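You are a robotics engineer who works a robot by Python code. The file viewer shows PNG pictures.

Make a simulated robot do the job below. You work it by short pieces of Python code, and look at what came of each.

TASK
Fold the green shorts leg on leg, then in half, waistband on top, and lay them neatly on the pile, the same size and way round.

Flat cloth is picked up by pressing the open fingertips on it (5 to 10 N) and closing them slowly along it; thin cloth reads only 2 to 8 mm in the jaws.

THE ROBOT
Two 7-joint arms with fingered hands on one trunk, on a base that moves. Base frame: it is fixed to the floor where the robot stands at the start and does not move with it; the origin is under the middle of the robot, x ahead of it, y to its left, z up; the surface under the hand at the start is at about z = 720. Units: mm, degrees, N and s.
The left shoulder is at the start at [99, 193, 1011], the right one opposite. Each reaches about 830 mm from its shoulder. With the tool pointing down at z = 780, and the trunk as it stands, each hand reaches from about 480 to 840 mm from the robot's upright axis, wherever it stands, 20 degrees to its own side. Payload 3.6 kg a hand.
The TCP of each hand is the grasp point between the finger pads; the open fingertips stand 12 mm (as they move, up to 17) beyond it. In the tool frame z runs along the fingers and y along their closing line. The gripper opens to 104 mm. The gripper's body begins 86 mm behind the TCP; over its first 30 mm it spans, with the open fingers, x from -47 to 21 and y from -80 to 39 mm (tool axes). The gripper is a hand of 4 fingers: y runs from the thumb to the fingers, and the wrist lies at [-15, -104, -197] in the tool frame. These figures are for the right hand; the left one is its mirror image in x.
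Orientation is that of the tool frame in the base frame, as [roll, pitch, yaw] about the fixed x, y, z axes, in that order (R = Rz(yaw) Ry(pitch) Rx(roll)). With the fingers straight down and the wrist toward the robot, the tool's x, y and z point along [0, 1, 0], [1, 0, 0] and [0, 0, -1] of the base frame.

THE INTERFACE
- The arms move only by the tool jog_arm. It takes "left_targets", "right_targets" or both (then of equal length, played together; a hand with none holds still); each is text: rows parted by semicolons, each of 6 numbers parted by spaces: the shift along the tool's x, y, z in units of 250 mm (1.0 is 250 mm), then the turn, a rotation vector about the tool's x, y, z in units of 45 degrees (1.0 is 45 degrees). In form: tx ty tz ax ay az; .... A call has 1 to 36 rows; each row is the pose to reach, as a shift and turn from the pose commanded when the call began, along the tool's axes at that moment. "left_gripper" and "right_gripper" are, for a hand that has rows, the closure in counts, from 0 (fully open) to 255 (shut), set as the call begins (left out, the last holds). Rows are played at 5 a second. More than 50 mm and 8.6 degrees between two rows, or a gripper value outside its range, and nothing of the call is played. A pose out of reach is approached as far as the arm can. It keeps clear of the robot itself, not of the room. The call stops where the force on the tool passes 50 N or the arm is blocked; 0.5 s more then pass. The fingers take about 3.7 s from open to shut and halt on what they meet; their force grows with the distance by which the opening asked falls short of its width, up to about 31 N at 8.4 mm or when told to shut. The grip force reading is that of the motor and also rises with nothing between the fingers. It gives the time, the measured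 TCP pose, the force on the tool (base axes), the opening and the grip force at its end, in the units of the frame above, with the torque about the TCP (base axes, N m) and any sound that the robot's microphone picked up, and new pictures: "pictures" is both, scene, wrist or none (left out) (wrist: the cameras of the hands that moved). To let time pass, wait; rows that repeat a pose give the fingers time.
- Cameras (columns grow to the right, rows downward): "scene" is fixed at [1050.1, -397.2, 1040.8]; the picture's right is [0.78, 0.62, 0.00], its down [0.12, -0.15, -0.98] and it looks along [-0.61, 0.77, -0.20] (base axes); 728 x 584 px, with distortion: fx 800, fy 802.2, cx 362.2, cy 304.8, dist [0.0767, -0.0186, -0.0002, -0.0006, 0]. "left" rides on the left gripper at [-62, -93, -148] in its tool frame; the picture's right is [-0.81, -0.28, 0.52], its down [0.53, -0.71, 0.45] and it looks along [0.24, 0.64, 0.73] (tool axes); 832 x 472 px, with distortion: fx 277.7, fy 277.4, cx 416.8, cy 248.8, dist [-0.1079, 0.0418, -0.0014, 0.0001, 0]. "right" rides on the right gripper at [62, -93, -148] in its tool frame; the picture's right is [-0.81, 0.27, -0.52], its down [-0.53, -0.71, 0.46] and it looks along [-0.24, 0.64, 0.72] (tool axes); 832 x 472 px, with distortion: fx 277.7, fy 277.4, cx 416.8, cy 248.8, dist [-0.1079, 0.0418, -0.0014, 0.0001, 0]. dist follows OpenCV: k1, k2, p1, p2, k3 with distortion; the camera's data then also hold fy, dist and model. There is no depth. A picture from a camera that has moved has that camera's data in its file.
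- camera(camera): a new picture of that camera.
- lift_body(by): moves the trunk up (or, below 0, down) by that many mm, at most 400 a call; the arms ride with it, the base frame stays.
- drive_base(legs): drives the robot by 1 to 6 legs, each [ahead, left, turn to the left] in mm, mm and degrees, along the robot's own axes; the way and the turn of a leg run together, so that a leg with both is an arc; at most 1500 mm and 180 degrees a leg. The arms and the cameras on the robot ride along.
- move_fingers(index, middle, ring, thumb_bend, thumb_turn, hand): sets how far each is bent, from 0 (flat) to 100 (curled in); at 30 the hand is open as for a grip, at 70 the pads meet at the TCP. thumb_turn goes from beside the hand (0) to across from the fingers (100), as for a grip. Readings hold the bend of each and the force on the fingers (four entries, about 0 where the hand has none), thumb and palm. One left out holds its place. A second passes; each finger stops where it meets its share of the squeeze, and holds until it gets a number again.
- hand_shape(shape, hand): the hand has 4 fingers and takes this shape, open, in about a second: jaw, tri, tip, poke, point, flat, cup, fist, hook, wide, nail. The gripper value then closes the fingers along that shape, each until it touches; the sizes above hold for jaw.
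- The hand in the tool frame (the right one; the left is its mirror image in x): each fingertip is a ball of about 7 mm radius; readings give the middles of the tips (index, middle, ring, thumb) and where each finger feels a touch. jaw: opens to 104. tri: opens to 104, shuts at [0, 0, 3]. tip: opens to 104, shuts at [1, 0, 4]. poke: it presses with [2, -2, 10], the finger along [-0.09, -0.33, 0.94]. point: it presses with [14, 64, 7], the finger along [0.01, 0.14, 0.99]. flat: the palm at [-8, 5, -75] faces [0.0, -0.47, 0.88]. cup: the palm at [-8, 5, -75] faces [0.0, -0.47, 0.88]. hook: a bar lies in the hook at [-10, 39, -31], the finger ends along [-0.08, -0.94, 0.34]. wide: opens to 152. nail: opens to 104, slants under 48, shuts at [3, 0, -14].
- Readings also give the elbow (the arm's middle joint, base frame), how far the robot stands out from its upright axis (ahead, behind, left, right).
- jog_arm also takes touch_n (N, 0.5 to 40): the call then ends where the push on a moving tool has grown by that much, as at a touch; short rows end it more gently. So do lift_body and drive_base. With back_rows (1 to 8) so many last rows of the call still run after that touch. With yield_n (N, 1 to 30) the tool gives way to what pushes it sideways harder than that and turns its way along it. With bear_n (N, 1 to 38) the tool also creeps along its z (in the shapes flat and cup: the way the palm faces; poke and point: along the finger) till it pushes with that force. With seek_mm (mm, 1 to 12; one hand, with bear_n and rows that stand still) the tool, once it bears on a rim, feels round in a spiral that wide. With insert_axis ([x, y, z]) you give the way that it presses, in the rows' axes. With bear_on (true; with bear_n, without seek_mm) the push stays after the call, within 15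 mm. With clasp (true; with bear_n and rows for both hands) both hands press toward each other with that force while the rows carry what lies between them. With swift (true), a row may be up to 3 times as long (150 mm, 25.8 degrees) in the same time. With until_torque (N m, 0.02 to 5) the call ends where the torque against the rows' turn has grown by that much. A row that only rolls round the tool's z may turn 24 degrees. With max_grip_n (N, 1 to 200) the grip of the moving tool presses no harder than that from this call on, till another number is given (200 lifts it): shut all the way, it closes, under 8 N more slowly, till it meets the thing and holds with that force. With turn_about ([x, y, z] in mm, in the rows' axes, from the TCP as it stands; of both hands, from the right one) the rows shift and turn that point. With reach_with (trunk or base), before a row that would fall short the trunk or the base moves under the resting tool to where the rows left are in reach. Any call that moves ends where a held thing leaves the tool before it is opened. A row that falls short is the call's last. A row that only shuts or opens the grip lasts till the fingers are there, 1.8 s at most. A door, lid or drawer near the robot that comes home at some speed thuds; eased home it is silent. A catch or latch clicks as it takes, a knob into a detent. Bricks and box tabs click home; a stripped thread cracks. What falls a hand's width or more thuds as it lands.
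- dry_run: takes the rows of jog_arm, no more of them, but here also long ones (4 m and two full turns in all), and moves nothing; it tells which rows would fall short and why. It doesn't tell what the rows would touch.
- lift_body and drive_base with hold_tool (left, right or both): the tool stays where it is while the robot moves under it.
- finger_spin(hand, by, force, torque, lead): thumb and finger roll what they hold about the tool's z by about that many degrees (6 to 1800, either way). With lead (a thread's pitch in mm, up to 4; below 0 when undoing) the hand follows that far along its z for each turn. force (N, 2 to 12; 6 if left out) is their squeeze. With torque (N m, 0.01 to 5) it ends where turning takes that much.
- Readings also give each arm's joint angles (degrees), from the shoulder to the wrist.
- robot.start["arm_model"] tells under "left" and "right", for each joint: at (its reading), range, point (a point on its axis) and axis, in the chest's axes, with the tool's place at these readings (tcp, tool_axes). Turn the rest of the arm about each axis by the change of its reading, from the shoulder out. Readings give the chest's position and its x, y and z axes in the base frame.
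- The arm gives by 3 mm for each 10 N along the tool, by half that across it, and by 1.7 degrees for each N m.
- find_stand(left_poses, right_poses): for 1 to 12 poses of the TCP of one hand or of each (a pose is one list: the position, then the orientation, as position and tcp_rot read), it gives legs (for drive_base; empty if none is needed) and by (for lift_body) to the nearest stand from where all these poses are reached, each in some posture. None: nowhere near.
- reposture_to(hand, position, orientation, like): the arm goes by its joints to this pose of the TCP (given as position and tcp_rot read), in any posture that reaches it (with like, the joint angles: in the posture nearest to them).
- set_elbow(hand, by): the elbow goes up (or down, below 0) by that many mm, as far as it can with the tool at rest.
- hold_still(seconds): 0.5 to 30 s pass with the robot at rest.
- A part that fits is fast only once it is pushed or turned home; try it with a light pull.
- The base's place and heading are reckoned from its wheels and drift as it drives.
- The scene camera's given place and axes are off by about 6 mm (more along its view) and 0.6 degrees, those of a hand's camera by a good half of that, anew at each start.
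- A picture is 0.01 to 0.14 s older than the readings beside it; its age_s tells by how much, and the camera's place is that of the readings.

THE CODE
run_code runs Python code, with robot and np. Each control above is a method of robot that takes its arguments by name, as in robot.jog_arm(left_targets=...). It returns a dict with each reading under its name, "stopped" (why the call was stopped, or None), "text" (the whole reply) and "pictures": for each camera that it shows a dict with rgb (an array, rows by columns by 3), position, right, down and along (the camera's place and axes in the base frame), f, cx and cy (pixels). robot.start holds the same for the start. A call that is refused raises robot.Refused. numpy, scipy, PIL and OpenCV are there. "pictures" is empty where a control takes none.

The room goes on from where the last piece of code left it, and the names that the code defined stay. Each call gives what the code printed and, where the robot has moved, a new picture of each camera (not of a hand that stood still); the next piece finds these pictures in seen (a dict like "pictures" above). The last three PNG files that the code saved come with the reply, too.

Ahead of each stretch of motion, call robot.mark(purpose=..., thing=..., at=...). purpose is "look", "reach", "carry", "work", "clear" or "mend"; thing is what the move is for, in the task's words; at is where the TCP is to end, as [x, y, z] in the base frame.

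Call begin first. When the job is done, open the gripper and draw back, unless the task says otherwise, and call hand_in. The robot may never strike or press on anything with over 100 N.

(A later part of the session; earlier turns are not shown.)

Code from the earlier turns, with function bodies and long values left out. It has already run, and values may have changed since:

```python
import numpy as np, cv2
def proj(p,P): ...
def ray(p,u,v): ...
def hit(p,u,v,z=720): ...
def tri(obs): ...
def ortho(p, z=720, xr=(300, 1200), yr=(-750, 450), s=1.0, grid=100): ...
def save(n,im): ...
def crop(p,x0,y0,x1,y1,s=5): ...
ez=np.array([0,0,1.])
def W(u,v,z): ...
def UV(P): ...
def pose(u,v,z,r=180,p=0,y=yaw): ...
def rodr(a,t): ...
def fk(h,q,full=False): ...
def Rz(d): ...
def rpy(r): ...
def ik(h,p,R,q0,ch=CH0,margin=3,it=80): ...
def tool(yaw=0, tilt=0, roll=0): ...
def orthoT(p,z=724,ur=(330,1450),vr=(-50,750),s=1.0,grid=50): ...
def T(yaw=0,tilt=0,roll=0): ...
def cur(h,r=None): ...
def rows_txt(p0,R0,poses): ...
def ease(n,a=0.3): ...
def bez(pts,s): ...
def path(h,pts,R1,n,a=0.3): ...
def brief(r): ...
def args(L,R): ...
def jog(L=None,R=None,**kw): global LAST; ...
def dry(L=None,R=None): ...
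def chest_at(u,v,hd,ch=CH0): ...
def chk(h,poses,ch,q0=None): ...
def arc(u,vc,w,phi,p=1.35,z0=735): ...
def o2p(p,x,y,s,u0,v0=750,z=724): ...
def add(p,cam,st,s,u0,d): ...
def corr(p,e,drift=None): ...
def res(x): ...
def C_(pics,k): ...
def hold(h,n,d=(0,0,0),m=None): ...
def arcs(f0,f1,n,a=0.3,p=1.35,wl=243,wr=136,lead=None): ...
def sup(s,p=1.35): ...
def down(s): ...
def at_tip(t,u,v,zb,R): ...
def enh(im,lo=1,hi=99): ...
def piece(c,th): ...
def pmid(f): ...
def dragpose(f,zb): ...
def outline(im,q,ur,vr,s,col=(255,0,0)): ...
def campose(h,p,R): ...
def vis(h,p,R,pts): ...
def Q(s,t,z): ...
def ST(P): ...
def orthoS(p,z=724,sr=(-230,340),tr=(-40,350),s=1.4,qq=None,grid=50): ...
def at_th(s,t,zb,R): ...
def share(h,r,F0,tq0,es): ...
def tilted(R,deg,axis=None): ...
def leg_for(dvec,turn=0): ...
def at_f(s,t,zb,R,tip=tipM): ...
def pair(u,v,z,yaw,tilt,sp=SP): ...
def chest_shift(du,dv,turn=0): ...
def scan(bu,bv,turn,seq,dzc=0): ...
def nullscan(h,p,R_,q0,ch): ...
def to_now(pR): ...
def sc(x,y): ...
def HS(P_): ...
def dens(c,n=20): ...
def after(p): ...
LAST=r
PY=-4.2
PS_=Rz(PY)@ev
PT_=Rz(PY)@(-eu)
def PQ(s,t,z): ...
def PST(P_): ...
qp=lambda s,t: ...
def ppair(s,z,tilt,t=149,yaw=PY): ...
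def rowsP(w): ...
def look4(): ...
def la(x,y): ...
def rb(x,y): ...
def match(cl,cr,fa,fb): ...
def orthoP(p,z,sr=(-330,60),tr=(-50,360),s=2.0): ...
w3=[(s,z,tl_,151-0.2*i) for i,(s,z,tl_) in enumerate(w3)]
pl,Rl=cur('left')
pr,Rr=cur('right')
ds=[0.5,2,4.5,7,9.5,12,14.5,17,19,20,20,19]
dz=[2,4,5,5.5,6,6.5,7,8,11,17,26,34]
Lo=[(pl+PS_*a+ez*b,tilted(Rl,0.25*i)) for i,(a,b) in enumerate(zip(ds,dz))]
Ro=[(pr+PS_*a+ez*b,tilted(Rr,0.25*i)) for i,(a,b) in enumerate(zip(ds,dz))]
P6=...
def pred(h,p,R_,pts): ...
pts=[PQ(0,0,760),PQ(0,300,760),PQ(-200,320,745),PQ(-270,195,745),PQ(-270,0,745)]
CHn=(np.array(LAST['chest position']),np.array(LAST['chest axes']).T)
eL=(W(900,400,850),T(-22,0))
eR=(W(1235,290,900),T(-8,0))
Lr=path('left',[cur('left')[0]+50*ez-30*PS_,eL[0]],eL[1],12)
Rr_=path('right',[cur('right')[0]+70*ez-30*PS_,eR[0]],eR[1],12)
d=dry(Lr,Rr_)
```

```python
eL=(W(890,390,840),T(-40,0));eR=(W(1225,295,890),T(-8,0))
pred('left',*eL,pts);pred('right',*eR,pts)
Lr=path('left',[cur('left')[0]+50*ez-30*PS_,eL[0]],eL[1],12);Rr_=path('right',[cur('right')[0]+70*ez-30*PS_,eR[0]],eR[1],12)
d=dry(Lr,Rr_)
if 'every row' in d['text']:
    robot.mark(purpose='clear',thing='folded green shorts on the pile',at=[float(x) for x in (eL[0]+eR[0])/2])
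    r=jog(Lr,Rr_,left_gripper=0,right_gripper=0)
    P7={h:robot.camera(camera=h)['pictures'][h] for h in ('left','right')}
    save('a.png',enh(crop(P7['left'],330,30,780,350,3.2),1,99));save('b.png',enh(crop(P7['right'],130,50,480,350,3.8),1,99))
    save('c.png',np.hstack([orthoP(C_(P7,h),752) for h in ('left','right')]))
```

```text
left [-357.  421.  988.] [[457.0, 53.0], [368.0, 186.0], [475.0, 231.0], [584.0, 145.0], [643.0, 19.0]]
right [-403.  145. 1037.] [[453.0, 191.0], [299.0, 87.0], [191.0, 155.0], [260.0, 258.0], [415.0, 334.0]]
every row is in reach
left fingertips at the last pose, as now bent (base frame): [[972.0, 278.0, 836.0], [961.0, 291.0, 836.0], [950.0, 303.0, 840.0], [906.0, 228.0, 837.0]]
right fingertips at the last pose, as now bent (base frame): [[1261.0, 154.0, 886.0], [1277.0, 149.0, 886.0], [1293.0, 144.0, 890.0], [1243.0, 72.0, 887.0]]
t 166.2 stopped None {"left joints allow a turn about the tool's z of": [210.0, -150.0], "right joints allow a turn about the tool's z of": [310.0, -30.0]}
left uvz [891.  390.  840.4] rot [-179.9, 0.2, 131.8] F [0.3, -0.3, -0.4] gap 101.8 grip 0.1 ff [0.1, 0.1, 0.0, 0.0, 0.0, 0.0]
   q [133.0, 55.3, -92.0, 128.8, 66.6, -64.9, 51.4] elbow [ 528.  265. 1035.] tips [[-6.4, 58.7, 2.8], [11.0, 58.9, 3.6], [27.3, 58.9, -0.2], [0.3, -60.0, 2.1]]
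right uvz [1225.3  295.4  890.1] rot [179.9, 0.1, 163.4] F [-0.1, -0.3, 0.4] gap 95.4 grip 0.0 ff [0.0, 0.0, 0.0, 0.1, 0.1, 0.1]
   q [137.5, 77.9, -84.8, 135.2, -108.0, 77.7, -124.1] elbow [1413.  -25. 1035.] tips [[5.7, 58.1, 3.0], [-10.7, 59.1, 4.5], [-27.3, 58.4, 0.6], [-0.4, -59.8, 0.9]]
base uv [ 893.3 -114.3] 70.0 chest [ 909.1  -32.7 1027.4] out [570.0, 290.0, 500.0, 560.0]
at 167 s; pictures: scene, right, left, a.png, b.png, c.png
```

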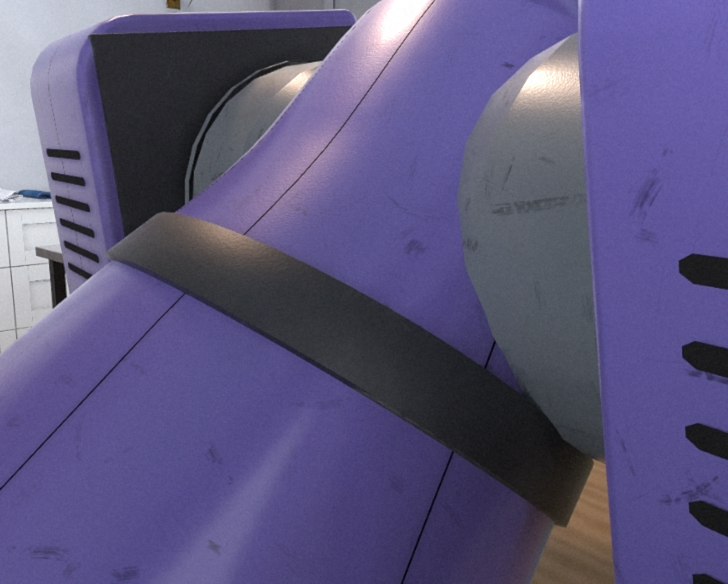

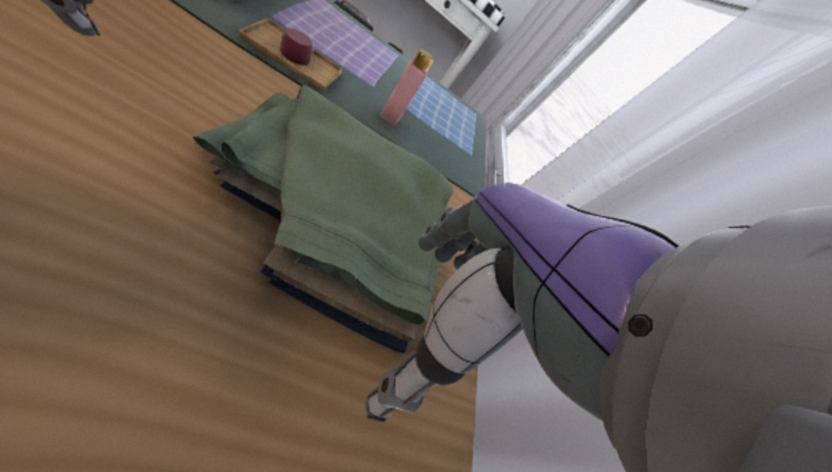

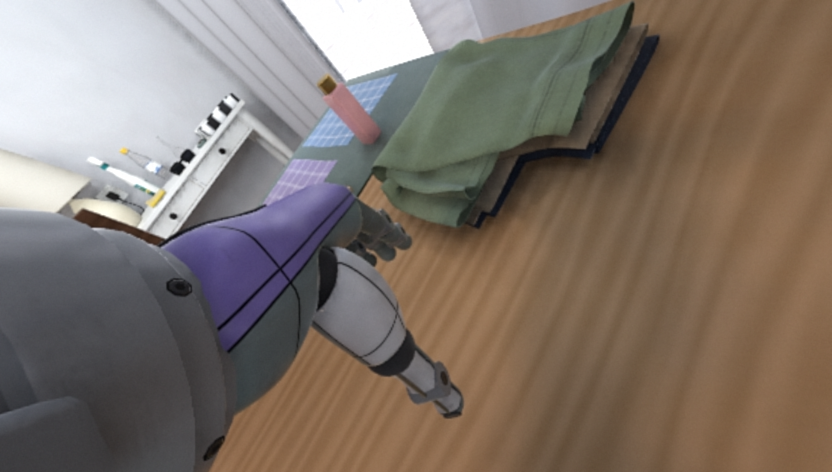

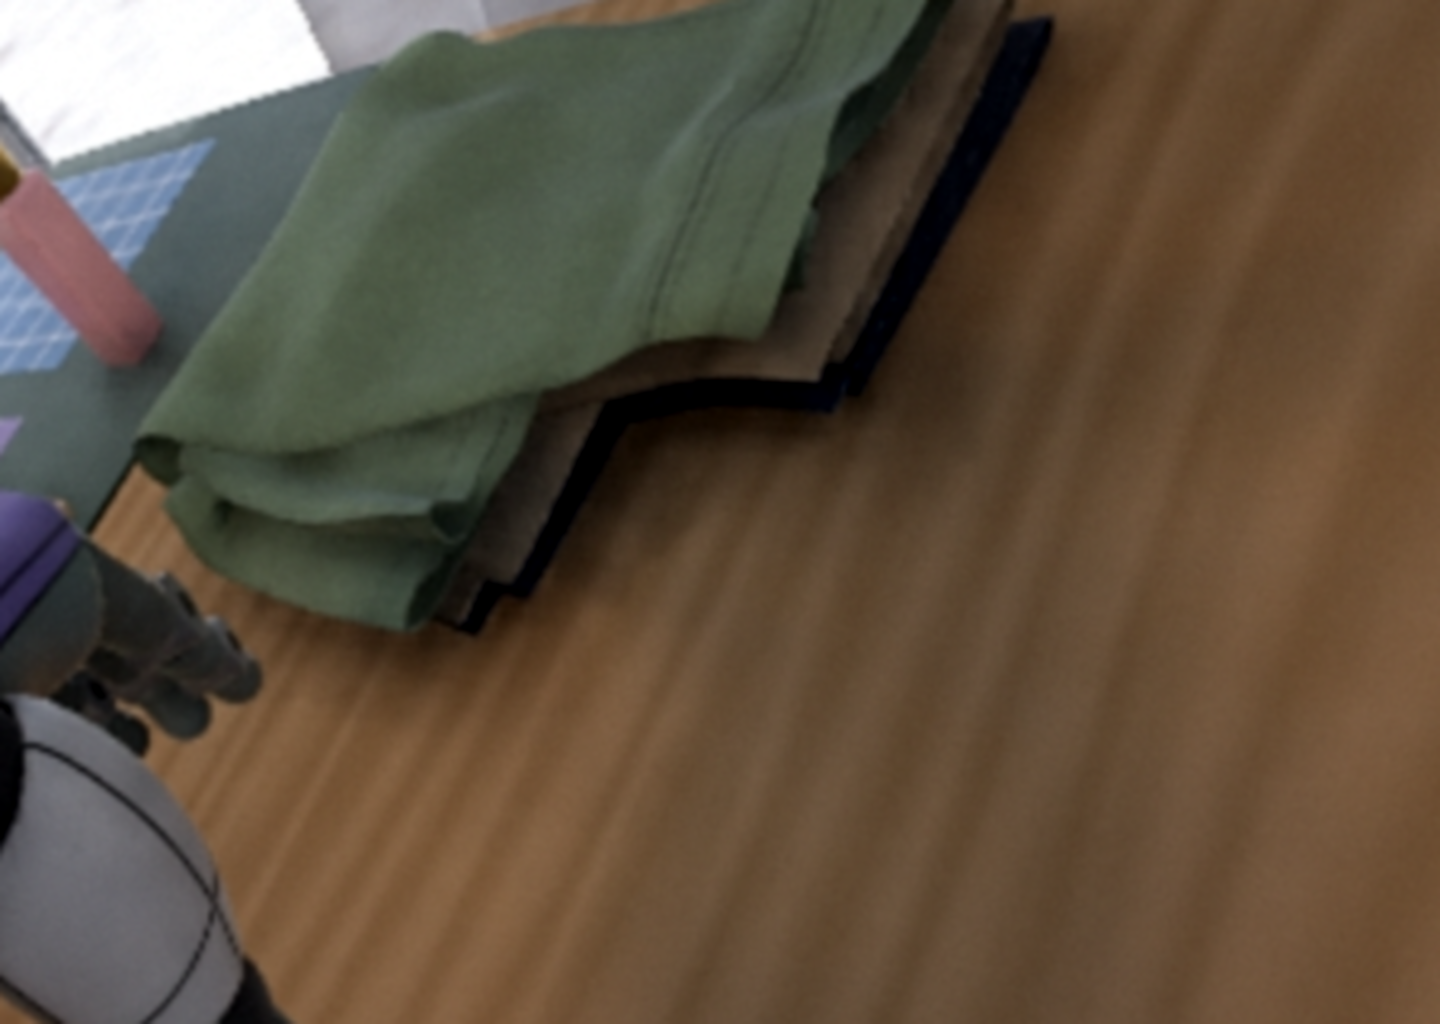

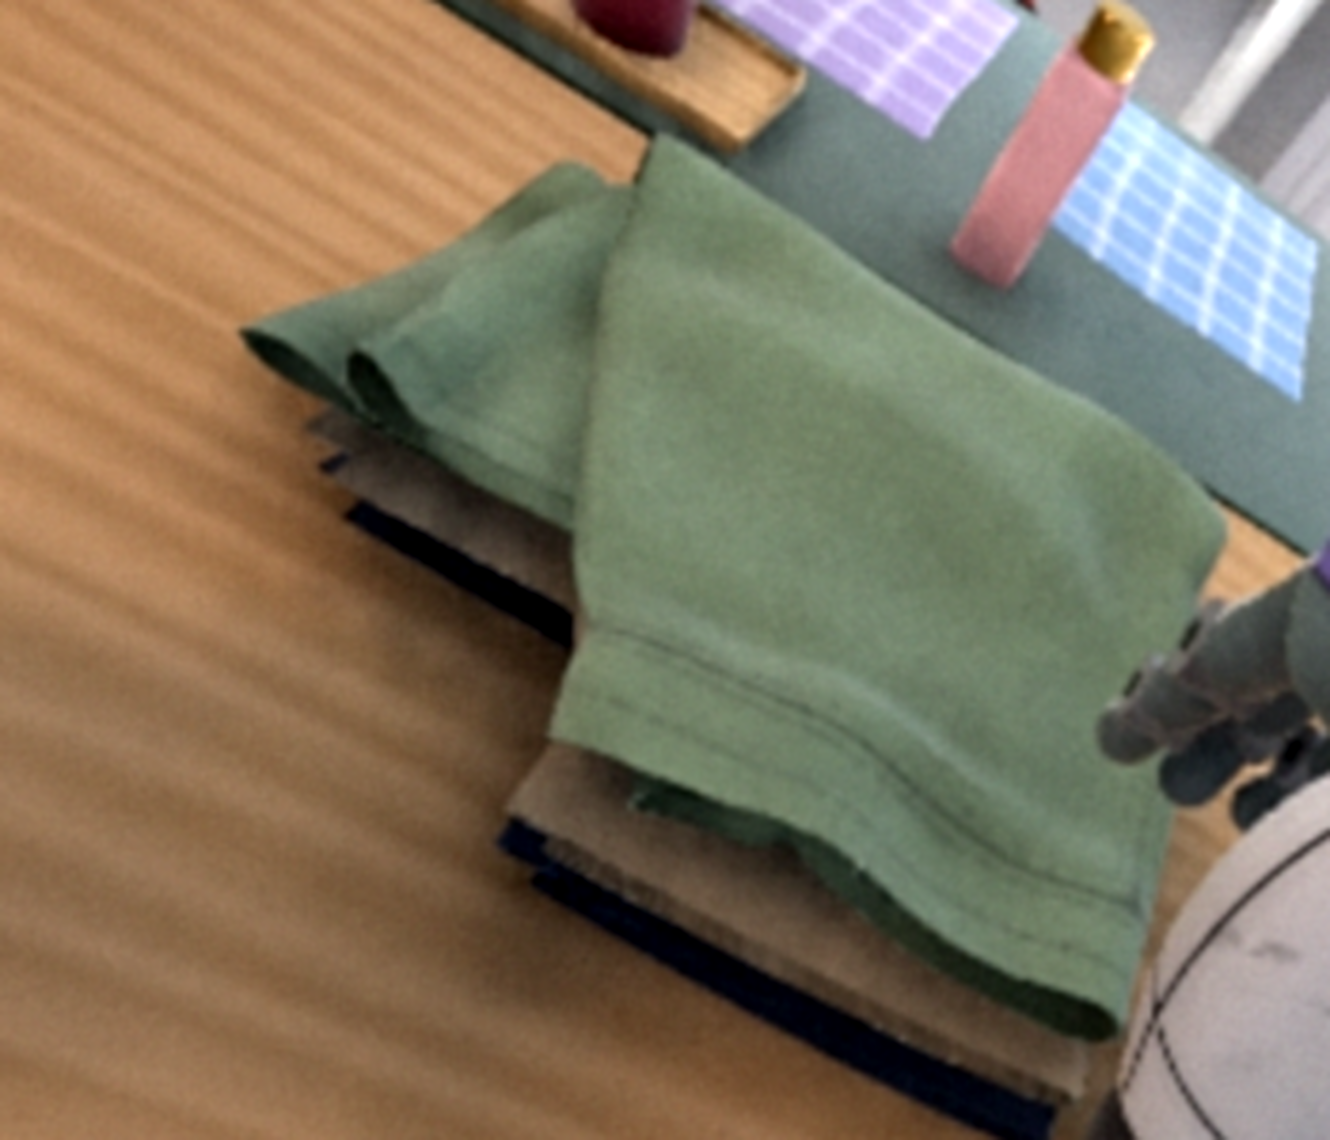

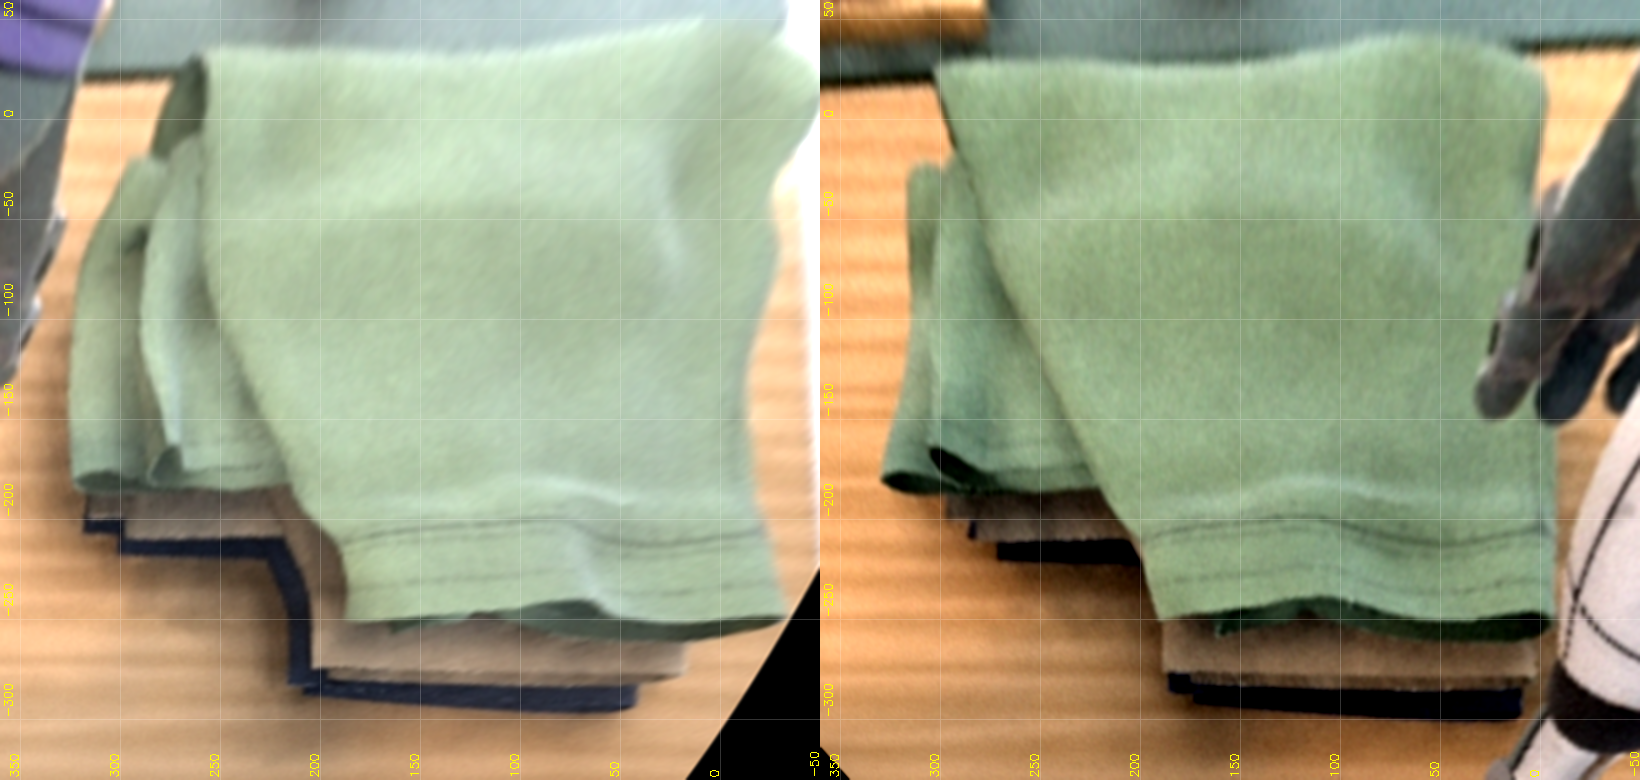

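```python
PL=C_(P7,'left');PR=C_(P7,'right')
def la(x,y):return (PL,330+x/3.2-0.34,30+y/3.2-0.34)
def rb(x,y):return (PR,130+x/3.8-0.37,50+y/3.8-0.37)
for nm,a,b in [('green wb L',(762,340),(552,738)),('beige wb L',(822,380),(508,810)),('navy wb L',(835,410),(498,845)),('hem outer',(410,628),(243,333)),('hem inner',(430,515),(352,352)),('fold L top',(135,445),(657,133)),('lower wb',(795,288),(632,795)),('seam L',(650,338),(590,627)),('beige hem',(512,583),(333,478)),('navy R',(1052,20),(1055,1112)),('fold bump',(440,33),(1150,440))]:
    X,e=tri([la(*a),rb(*b)]);print(nm,PST(X).round(1),np.round(e[0],1))
X,e=tri([(PL,633,3),rb(1118,1028)]);print('green wb R',PST(X).round(1),e[0])
X,e=tri([(PL,648,26),rb(1078,1090)]);print('beige wb R',PST(X).round(1),e[0])
print('waist edge');match([(790,270),(812,205),(828,150),(838,112),(870,80),(900,40)],[(552,738),(640,770),(720,800),(800,830),(850,865),(900,905),(980,960),(1060,995),(1118,1020)],la,rb)
print('seam');match([(655,310),(680,235),(705,170),(725,130),(765,100),(800,50)],[(590,627),(660,645),(740,680),(820,720),(880,765),(940,825),(1020,870),(1140,915)],la,rb)
save('a.png',enh(crop(P7['left'],350,0,680,240,4.4),1,99.5))
```

```text
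green wb L [-252.1  189.1  753.6] 0.5
beige wb L [-270.1  190.1  737.4] 0.5
navy wb L [-273.6  189.1  722. ] 0.0
hem outer [-185.8  324.6  757.9] 0.2
hem inner [-185.5  291.9  776.6] 0.7
fold L top [-24.1 285.5 784.3] 0.2
lower wb [-254.1  162.7  750.7] 0.1
seam L [-218.4  197.4  761.5] 0.3
beige hem [-199.4  288.5  735.9] 0.0
navy R [-281.5   -1.1  725.8] 5.8
fold bump [-83.5  75.4 822.3] 8.9
green wb R [-259.2    3.6  768.6] 0.17299416805945012
beige wb R [-272.6   -2.7  737.4] 2.5476054897346505
waist edge
(790, 270) [-258.  175.  769.] 0.0
(812, 205) [-258.  153.  776.] 0.0
(828, 150) [-256.  130.  777.] 0.0
(838, 112) [-256.  119.  782.] 0.7
(870, 80) [-257.   93.  775.] 0.0
(900, 40) [-247.   30.  747.] 0.0
seam
(655, 310) [-218.  188.  765.] 0.0
(680, 235) [-180.   92.  716.] 0.0
(705, 170) [-214.  127.  772.] 0.4
(725, 130) [-224.  128.  787.] 0.9
(765, 100) [-190.   13.  720.] 0.0
(800, 50) [-265.  172.  837.] 0.0
at 167 s; pictures: a.png
```

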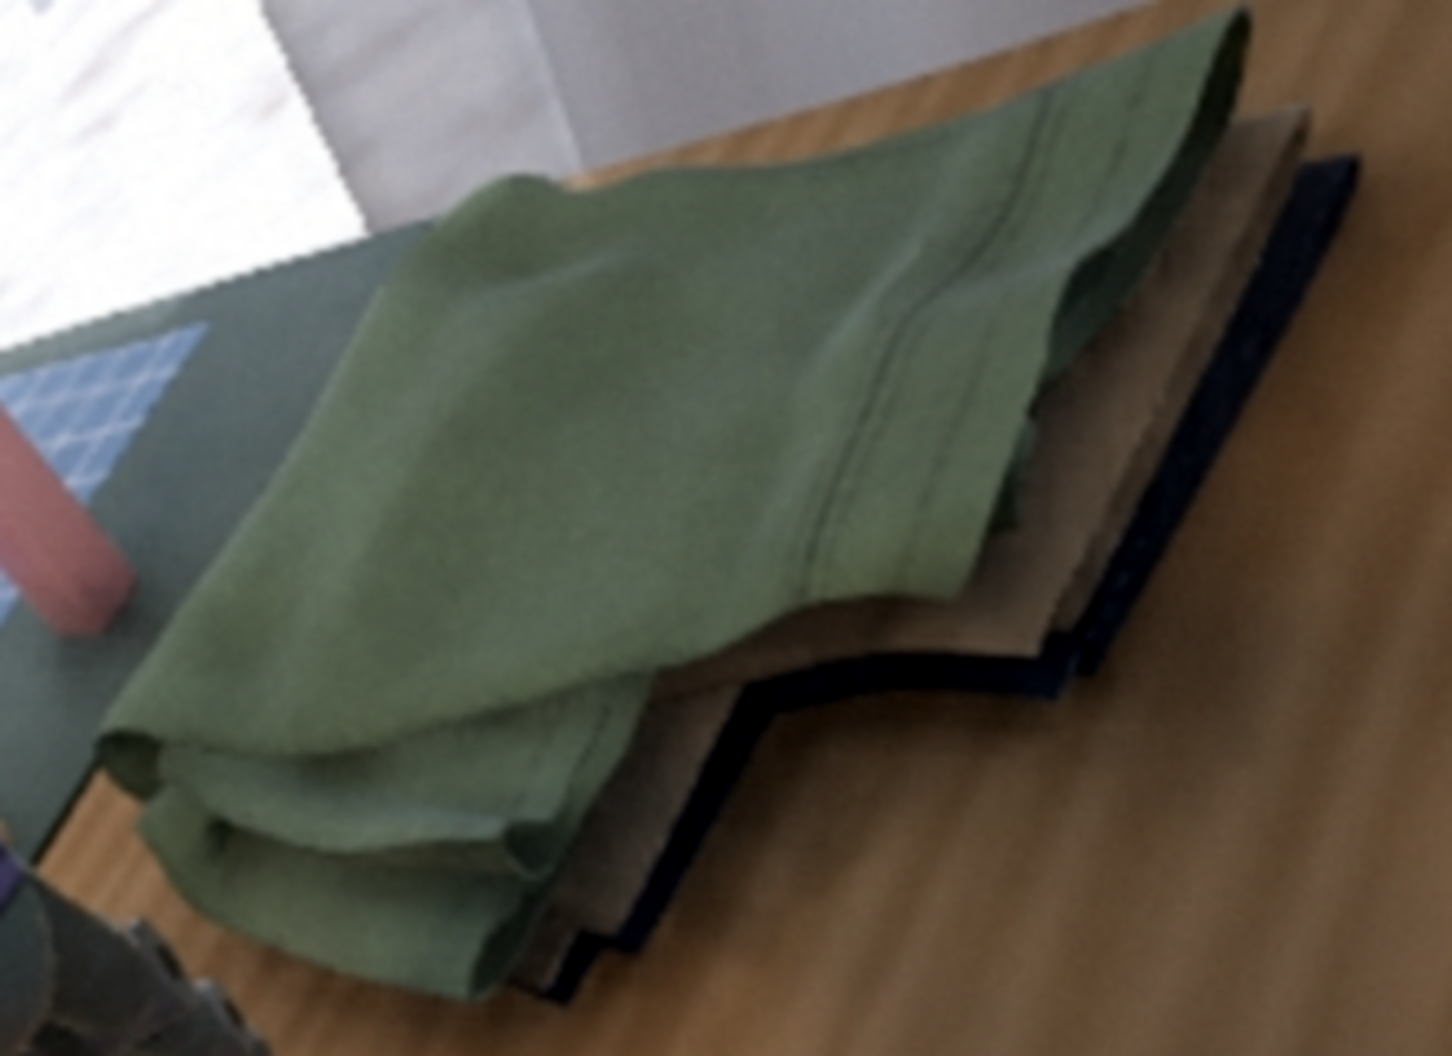

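```python
def avg(h,n=8):
    ps=[robot.camera(camera=h)['pictures'][h] for i in range(n)];p=dict(ps[-1]);p['rgb']=np.mean([x['rgb'].astype(np.float32) for x in ps],0);return p
def sharp(im,s,k=1.0):
    im=im.astype(np.float32);b=cv2.GaussianBlur(im,(0,0),s);im=im+k*(im-b);lo,hi=np.percentile(im,[1,99]);return (np.clip((im-lo)/(hi-lo),0,1)**0.8*255).astype(np.uint8)
AL=avg('left');AR=avg('right')
save('a.png',sharp(crop(AL,360,125,500,235,10),12,1.5));save('b.png',sharp(crop(AR,185,70,335,200,9),11,1.5))
X,e=tri([(PL,350+140/4.4-.4,820/4.4-.4),rb(565,163)]);print('shoulder',PST(X).round(1),e)
```

```text
shoulder [-52.  303.7 772.1] [np.float64(1.7020417971973532), np.float64(1.7020417971972603)]
at 170 s; pictures: a.png, b.png
```

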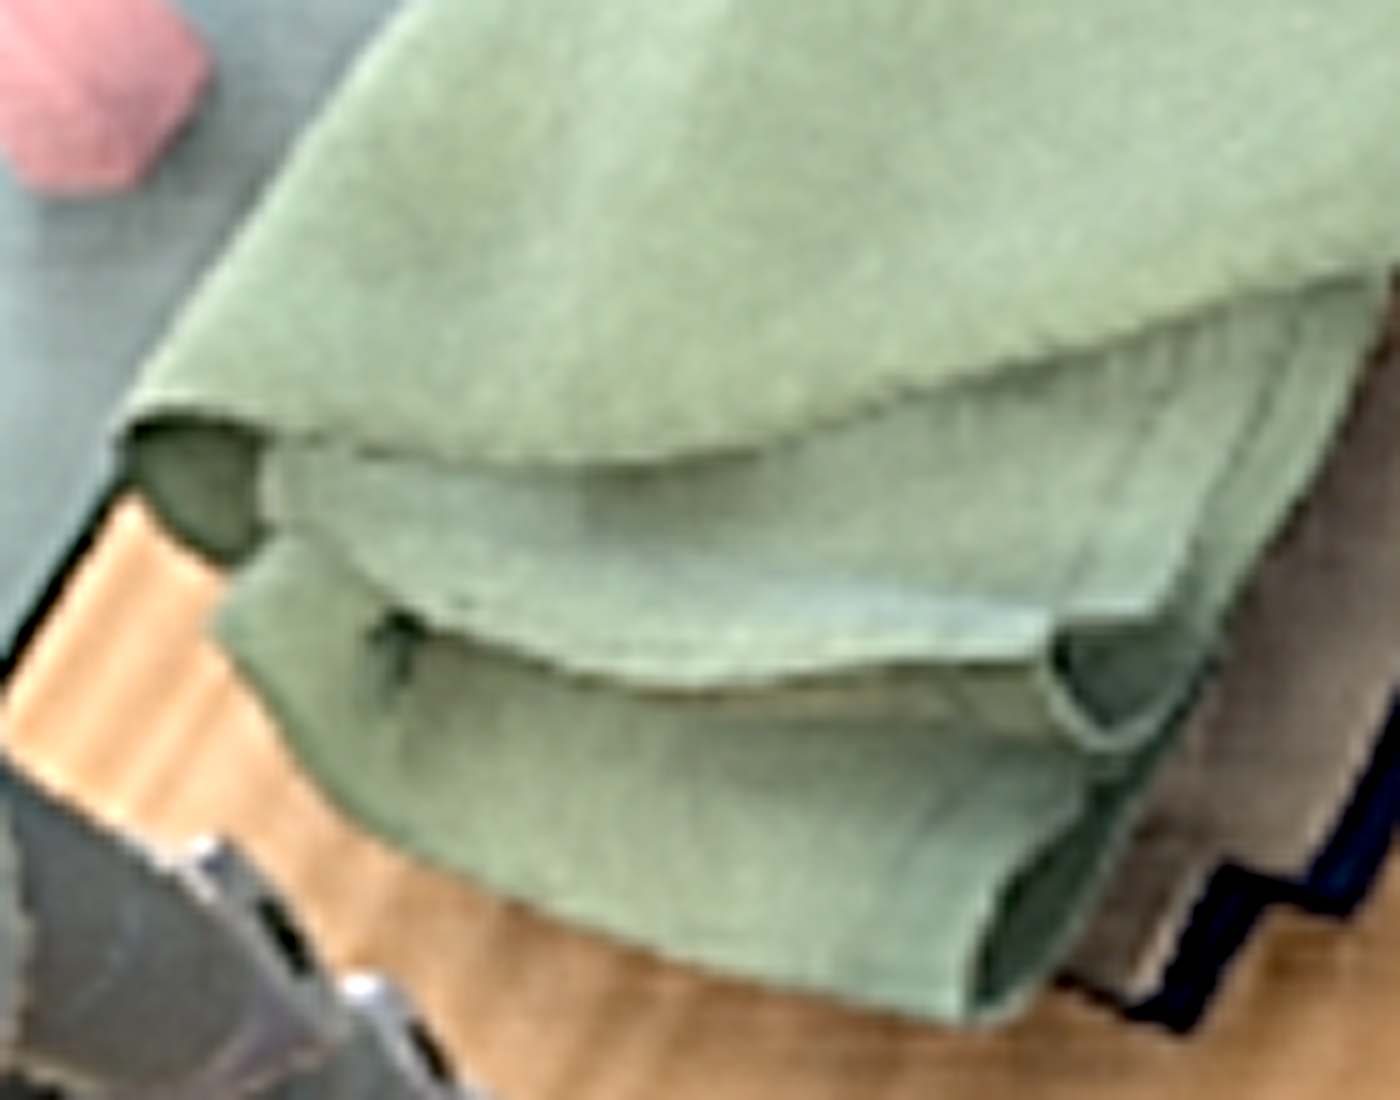

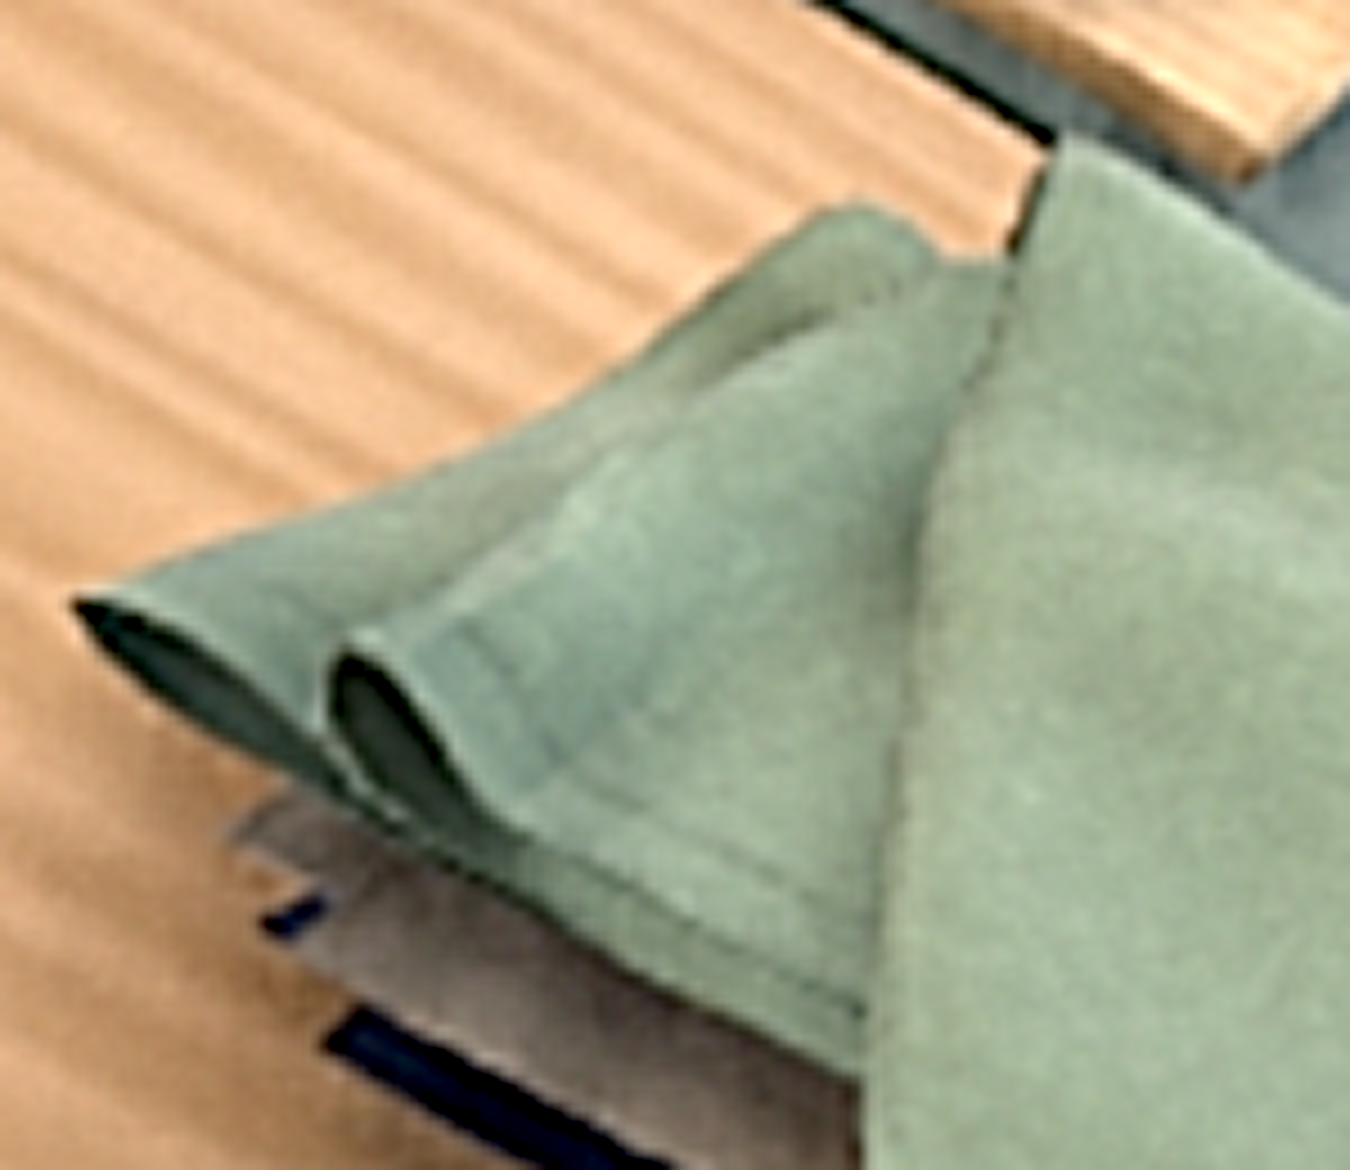

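```python
Rw=T(PY-90,0)
hv=PQ(-226,104,792)
pr,_=cur('right')
Ra=path('right',[pr+20*PS_-10*ez,hv+45*ez,hv],Rw,15)
print([PST(hv+Rw@np.array(x)).round() for x in LAST['right_fingertips']])
CHn=(np.array(LAST['chest position']),np.array(LAST['chest axes']).T)
chk('right',Ra[2::3]+[(PQ(-226,104,755),Rw),(PQ(-250,109,755),Rw)],CHn)
d=dry(None,Ra+[(PQ(-226,104,755),Rw),(PQ(-250,109,755),Rw)])
```

```text
[array([-220.,   46.,  789.]), array([-237.,   45.,  788.]), array([-253.,   46.,  791.]), array([-226.,  164.,  791.])]
right [1225.  307.  884.] err 0.0 [ 137.   74.  -86.  134. -113.   82. -114.] [1409.   -2. 1037.]
right [1218.  337.  863.] err 0.1 [ 135.   61.  -89.  129. -120.   96.  -87.] [1389.   66. 1039.]
right [1210.  366.  836.] err 0.0 [ 131.   47.  -91.  117. -120.  109.  -64.] [1353.  130. 1031.]
right [1204.  384.  805.] err 0.0 [ 132.   37.  -99.  104. -112.  112.  -43.] [1317.  171. 1034.]
right [1204.  386.  792.] err 0.3 [ 132.   35. -101.   99. -109.  112.  -36.] [1306.  181. 1032.]
right [1204.  386.  755.] err 0.0 [ 128.   34. -103.   98. -111.  109.  -35.] [1303.  184. 1014.]
right [1197.  363.  755.] err 0.0 [ 128.   36. -103.  104. -110.  111.  -30.] [1311.  177. 1013.]
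every row is in reach
right fingertips at the last pose, as now bent (base frame): [[1294.0, 176.0, 752.0], [1292.0, 159.0, 751.0], [1288.0, 143.0, 755.0], [1178.0, 196.0, 754.0]]
at 172 s; pictures: scene
```

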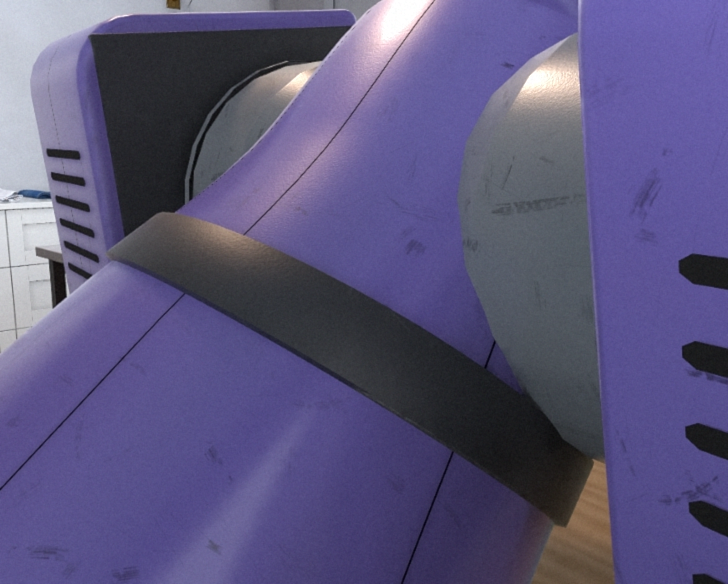

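```python
Rw=T(PY-90,-1.5)
hv=PQ(-226,106,775)
Ra=path('right',[pr+20*PS_-10*ez,hv+55*ez,hv],Rw,15)
d=dry(None,Ra)
if 'every row' in d['text']:
    robot.mark(purpose='mend',thing='green shorts (line up the waistband)',at=[float(x) for x in PQ(-226,106,757)])
    r=jog(None,Ra,right_gripper=20)
    F0r=np.array(r['right_contact_force']);T0r=np.array(r['right_torque'])
    r=jog(None,hold('right',6,(0,0,-24)),touch_n=3)
    share('right',r,F0r,T0r,-PT_)
    p,R_=cur('right');print([PST(p+R_@np.array(x)).round() for x in LAST['right_fingertips']])
    P8={h:robot.camera(camera=h)['pictures'][h] for h in ('left','right')}
    save('a.png',enh(crop(P8['left'],350,0,680,240,4.2),1,99.5))
```

```text
every row is in reach
right fingertips at the last pose, as now bent (base frame): [[1302.0, 199.0, 770.0], [1300.0, 182.0, 769.0], [1296.0, 166.0, 773.0], [1186.0, 219.0, 775.0]]
t 177.8 stopped None {"right joints allow a turn about the tool's z of": [230.0, -120.0]}
left uvz [890.6 389.7 840.6] rot [-179.9, 0.2, 131.8] F [0.1, 0.1, -0.2] gap 101.8 grip 0.1 ff [0.0, 0.0, 0.0, 0.2, 0.0, 0.0]
   q [133.1, 55.4, -92.0, 128.8, 66.6, -64.9, 51.4] elbow [ 528.  265. 1035.] tips [[-6.4, 58.7, 2.8], [11.0, 58.9, 3.6], [27.3, 58.9, -0.2], [0.3, -60.0, 2.1]]
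right uvz [1201.3  385.5  775.1] rot [-178.7, 0.3, 77.5] F [-0.3, -0.4, 0.8] gap 92.6 grip 0.0 ff [0.1, 0.0, 0.1, 0.0, 0.0, 0.1]
   q [137.7, 32.8, -111.7, 98.5, -102.8, 103.1, -33.9] elbow [1299.  184. 1055.] tips [[6.8, 54.4, 3.2], [-11.2, 55.1, 4.1], [-27.9, 55.2, -0.5], [-1.0, -56.3, 2.4]]
base uv [ 893.3 -114.4] 70.0 chest [ 909.1  -33.  1027.4] out [620.0, 290.0, 500.0, 410.0]
t 179.0 stopped stopped in row 3 (right hand): the force on the tool changed by as much as was asked; the commanded pose now lies on the row's line, as far along as the tool got {"right joints allow a turn about the tool's z of": [230.0, -120.0], 'stopped in row 3 (right hand)': "the force on the tool changed by as much as was asked; the commanded pose now lies on the row's line, as far along as the tool got"}
left uvz [890.5 389.6 840.4] rot [-179.9, 0.2, 131.8] F [0.1, 0.0, -0.3] gap 101.8 grip 0.0 ff [0.1, 0.0, 0.0, 0.0, 0.0, 0.0]
   q [133.0, 55.4, -92.0, 128.8, 66.6, -64.9, 51.4] elbow [ 528.  265. 1035.] tips [[-6.4, 58.7, 2.8], [11.0, 58.9, 3.6], [27.3, 58.9, -0.2], [0.3, -60.0, 2.1]]
right uvz [1201.3  385.4  769.9] rot [-178.8, 0.4, 77.5] F [0.0, -0.2, 2.4] gap 93.3 grip 0.0 ff [0.0, 0.0, 0.0, 0.0, 0.1, 0.0]
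   q [137.1, 32.7, -111.9, 98.3, -103.3, 102.8, -33.6] elbow [1299.  185. 1052.] tips [[5.9, 54.6, 3.7], [-11.2, 55.1, 4.1], [-27.9, 55.2, -0.5], [-1.0, -56.3, 2.4]]
base uv [ 893.3 -114.4] 70.0 chest [ 909.   -33.1 1027.4] out [620.0, 290.0, 500.0, 410.0]
right Fs 0.2 Fz 1.6  fingers 1.5 thumb 0.1 tipz [np.float64(765.0), np.float64(764.7), np.float64(769.4), np.float64(768.7)]
[array([-221.,   52.,  765.]), array([-238.,   51.,  765.]), array([-255.,   51.,  769.]), array([-228.,  163.,  769.])]
at 179 s; pictures: scene, right, a.png
```

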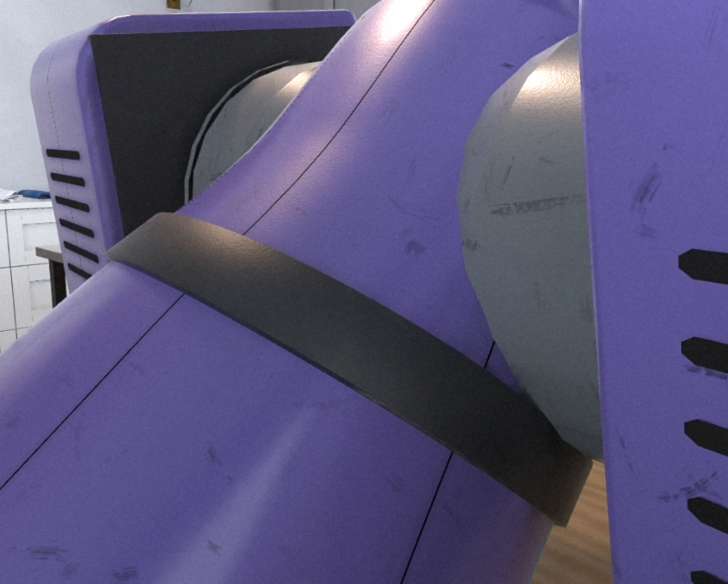

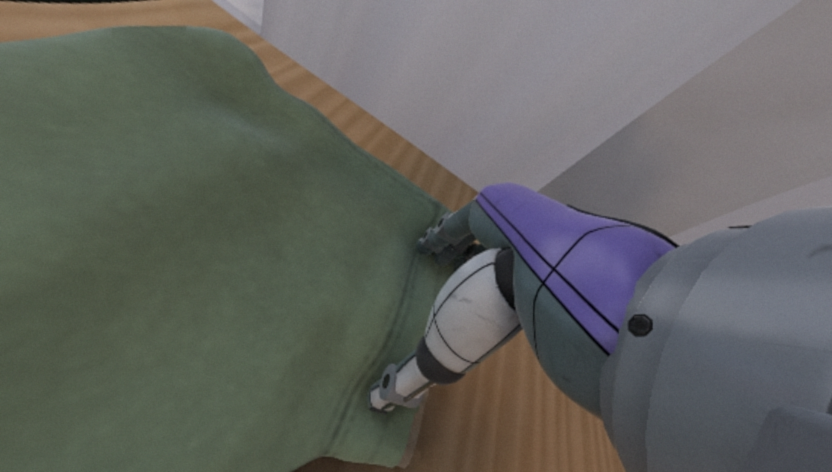

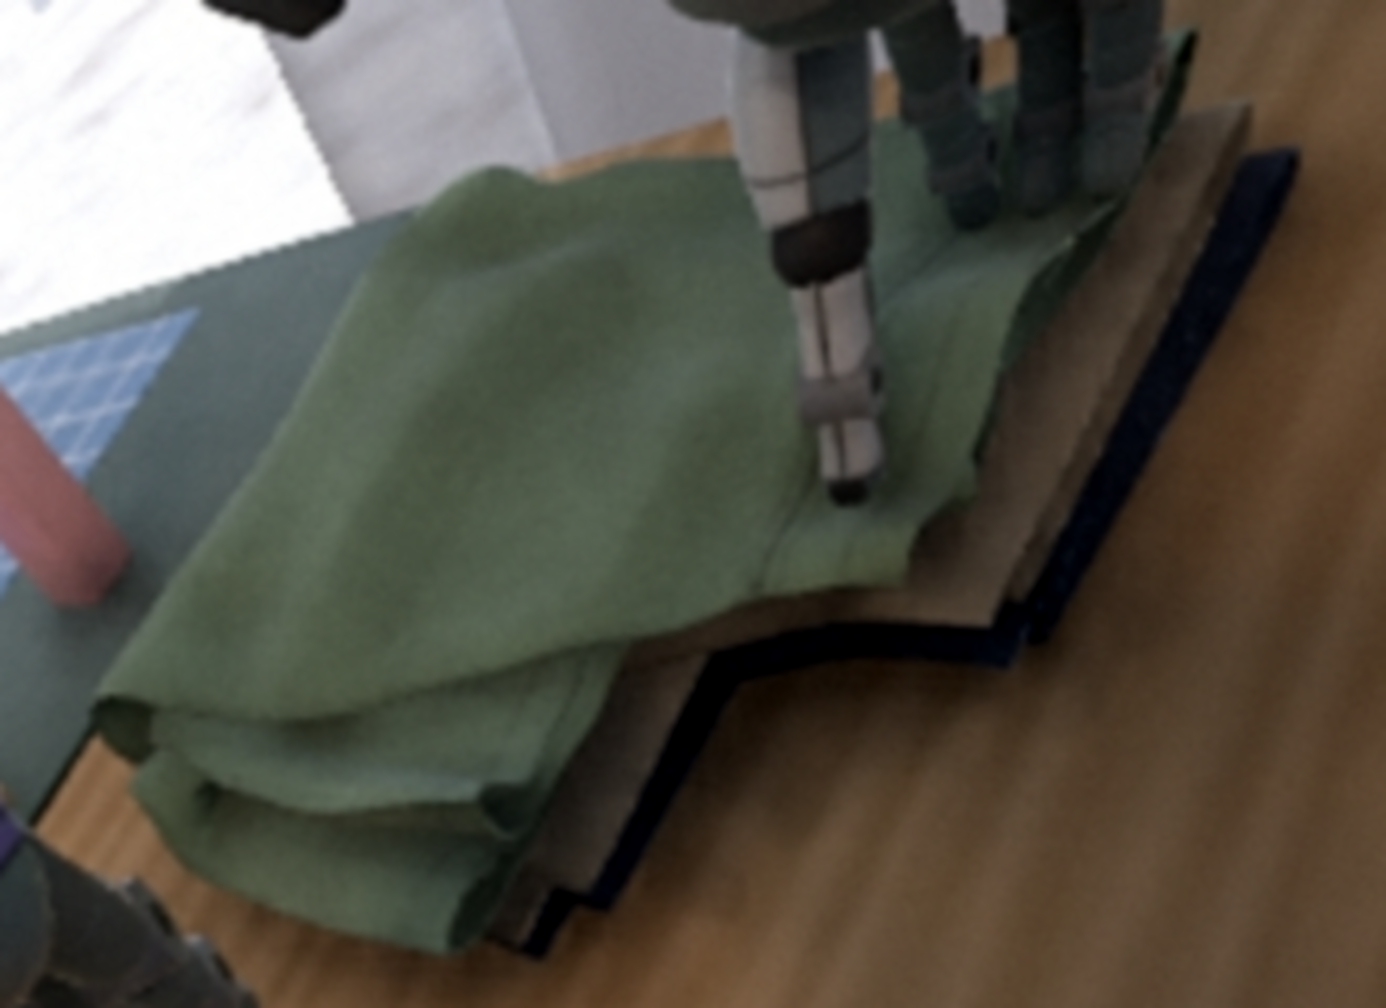

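```python
p,R_=cur('right');Rw2=T(PY-90,0.6)
ds=[0,0,-1.5,-4,-7.5,-11,-14.5,-17.5,-19.5,-20]
rows=[(p+PS_*a-PT_*a*0.15,Rw2) for a in ds]
robot.mark(purpose='mend',thing='green shorts (line up the waistband)',at=[float(x) for x in rows[-1][0]])
r=jog(None,rows,bear_n=4,right_gripper=0)
share('right',r,F0r,T0r,-PT_)
p,R_=cur('right');print([PST(p+R_@np.array(x)).round() for x in LAST['right_fingertips']])
P9={h:robot.camera(camera=h)['pictures'][h] for h in ('left','right')}
save('a.png',enh(crop(P9['left'],350,0,680,240,4.2),1,99.5))
save('c.png',np.hstack([orthoP(C_(PP,'left'),755) for PP in (P7,P9)]))
```

```text
t 181.6 stopped None {"right joints allow a turn about the tool's z of": [220.0, -120.0]}
left uvz [890.6 389.8 840.4] rot [-179.9, 0.2, 131.8] F [0.1, 0.0, -0.3] gap 101.8 grip 0.0 ff [0.0, 0.0, 0.0, 0.0, 0.0, 0.0]
   q [133.0, 55.4, -92.0, 128.8, 66.6, -64.9, 51.4] elbow [ 528.  265. 1035.] tips [[-6.4, 58.7, 2.8], [11.0, 58.9, 3.6], [27.3, 58.9, -0.2], [0.3, -60.0, 2.1]]
right uvz [1196.6  365.5  765.7] rot [179.8, -0.3, 77.5] F [0.4, 0.3, 1.6] gap 95.2 grip 0.1 ff [0.1, 0.0, 0.0, 0.0, 0.0, 0.0]
   q [136.9, 33.7, -112.4, 104.0, -104.1, 104.4, -28.7] elbow [1303.  181. 1051.] tips [[4.9, 60.0, 1.8], [-11.7, 59.0, 4.5], [-27.4, 58.6, 0.3], [0.3, -59.7, 1.0]]
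base uv [ 893.3 -114.4] 70.0 chest [ 909.1  -33.  1027.4] out [590.0, 290.0, 500.0, 420.0]
right Fs 0.5 Fz 0.8  fingers 0.9 thumb -0.1 tipz [np.float64(764.1), np.float64(761.3), np.float64(765.5), np.float64(764.5)]
[array([-242.,   50.,  764.]), array([-259.,   51.,  761.]), array([-274.,   51.,  765.]), array([-247.,  169.,  764.])]
at 182 s; pictures: scene, right, a.png, c.png
```

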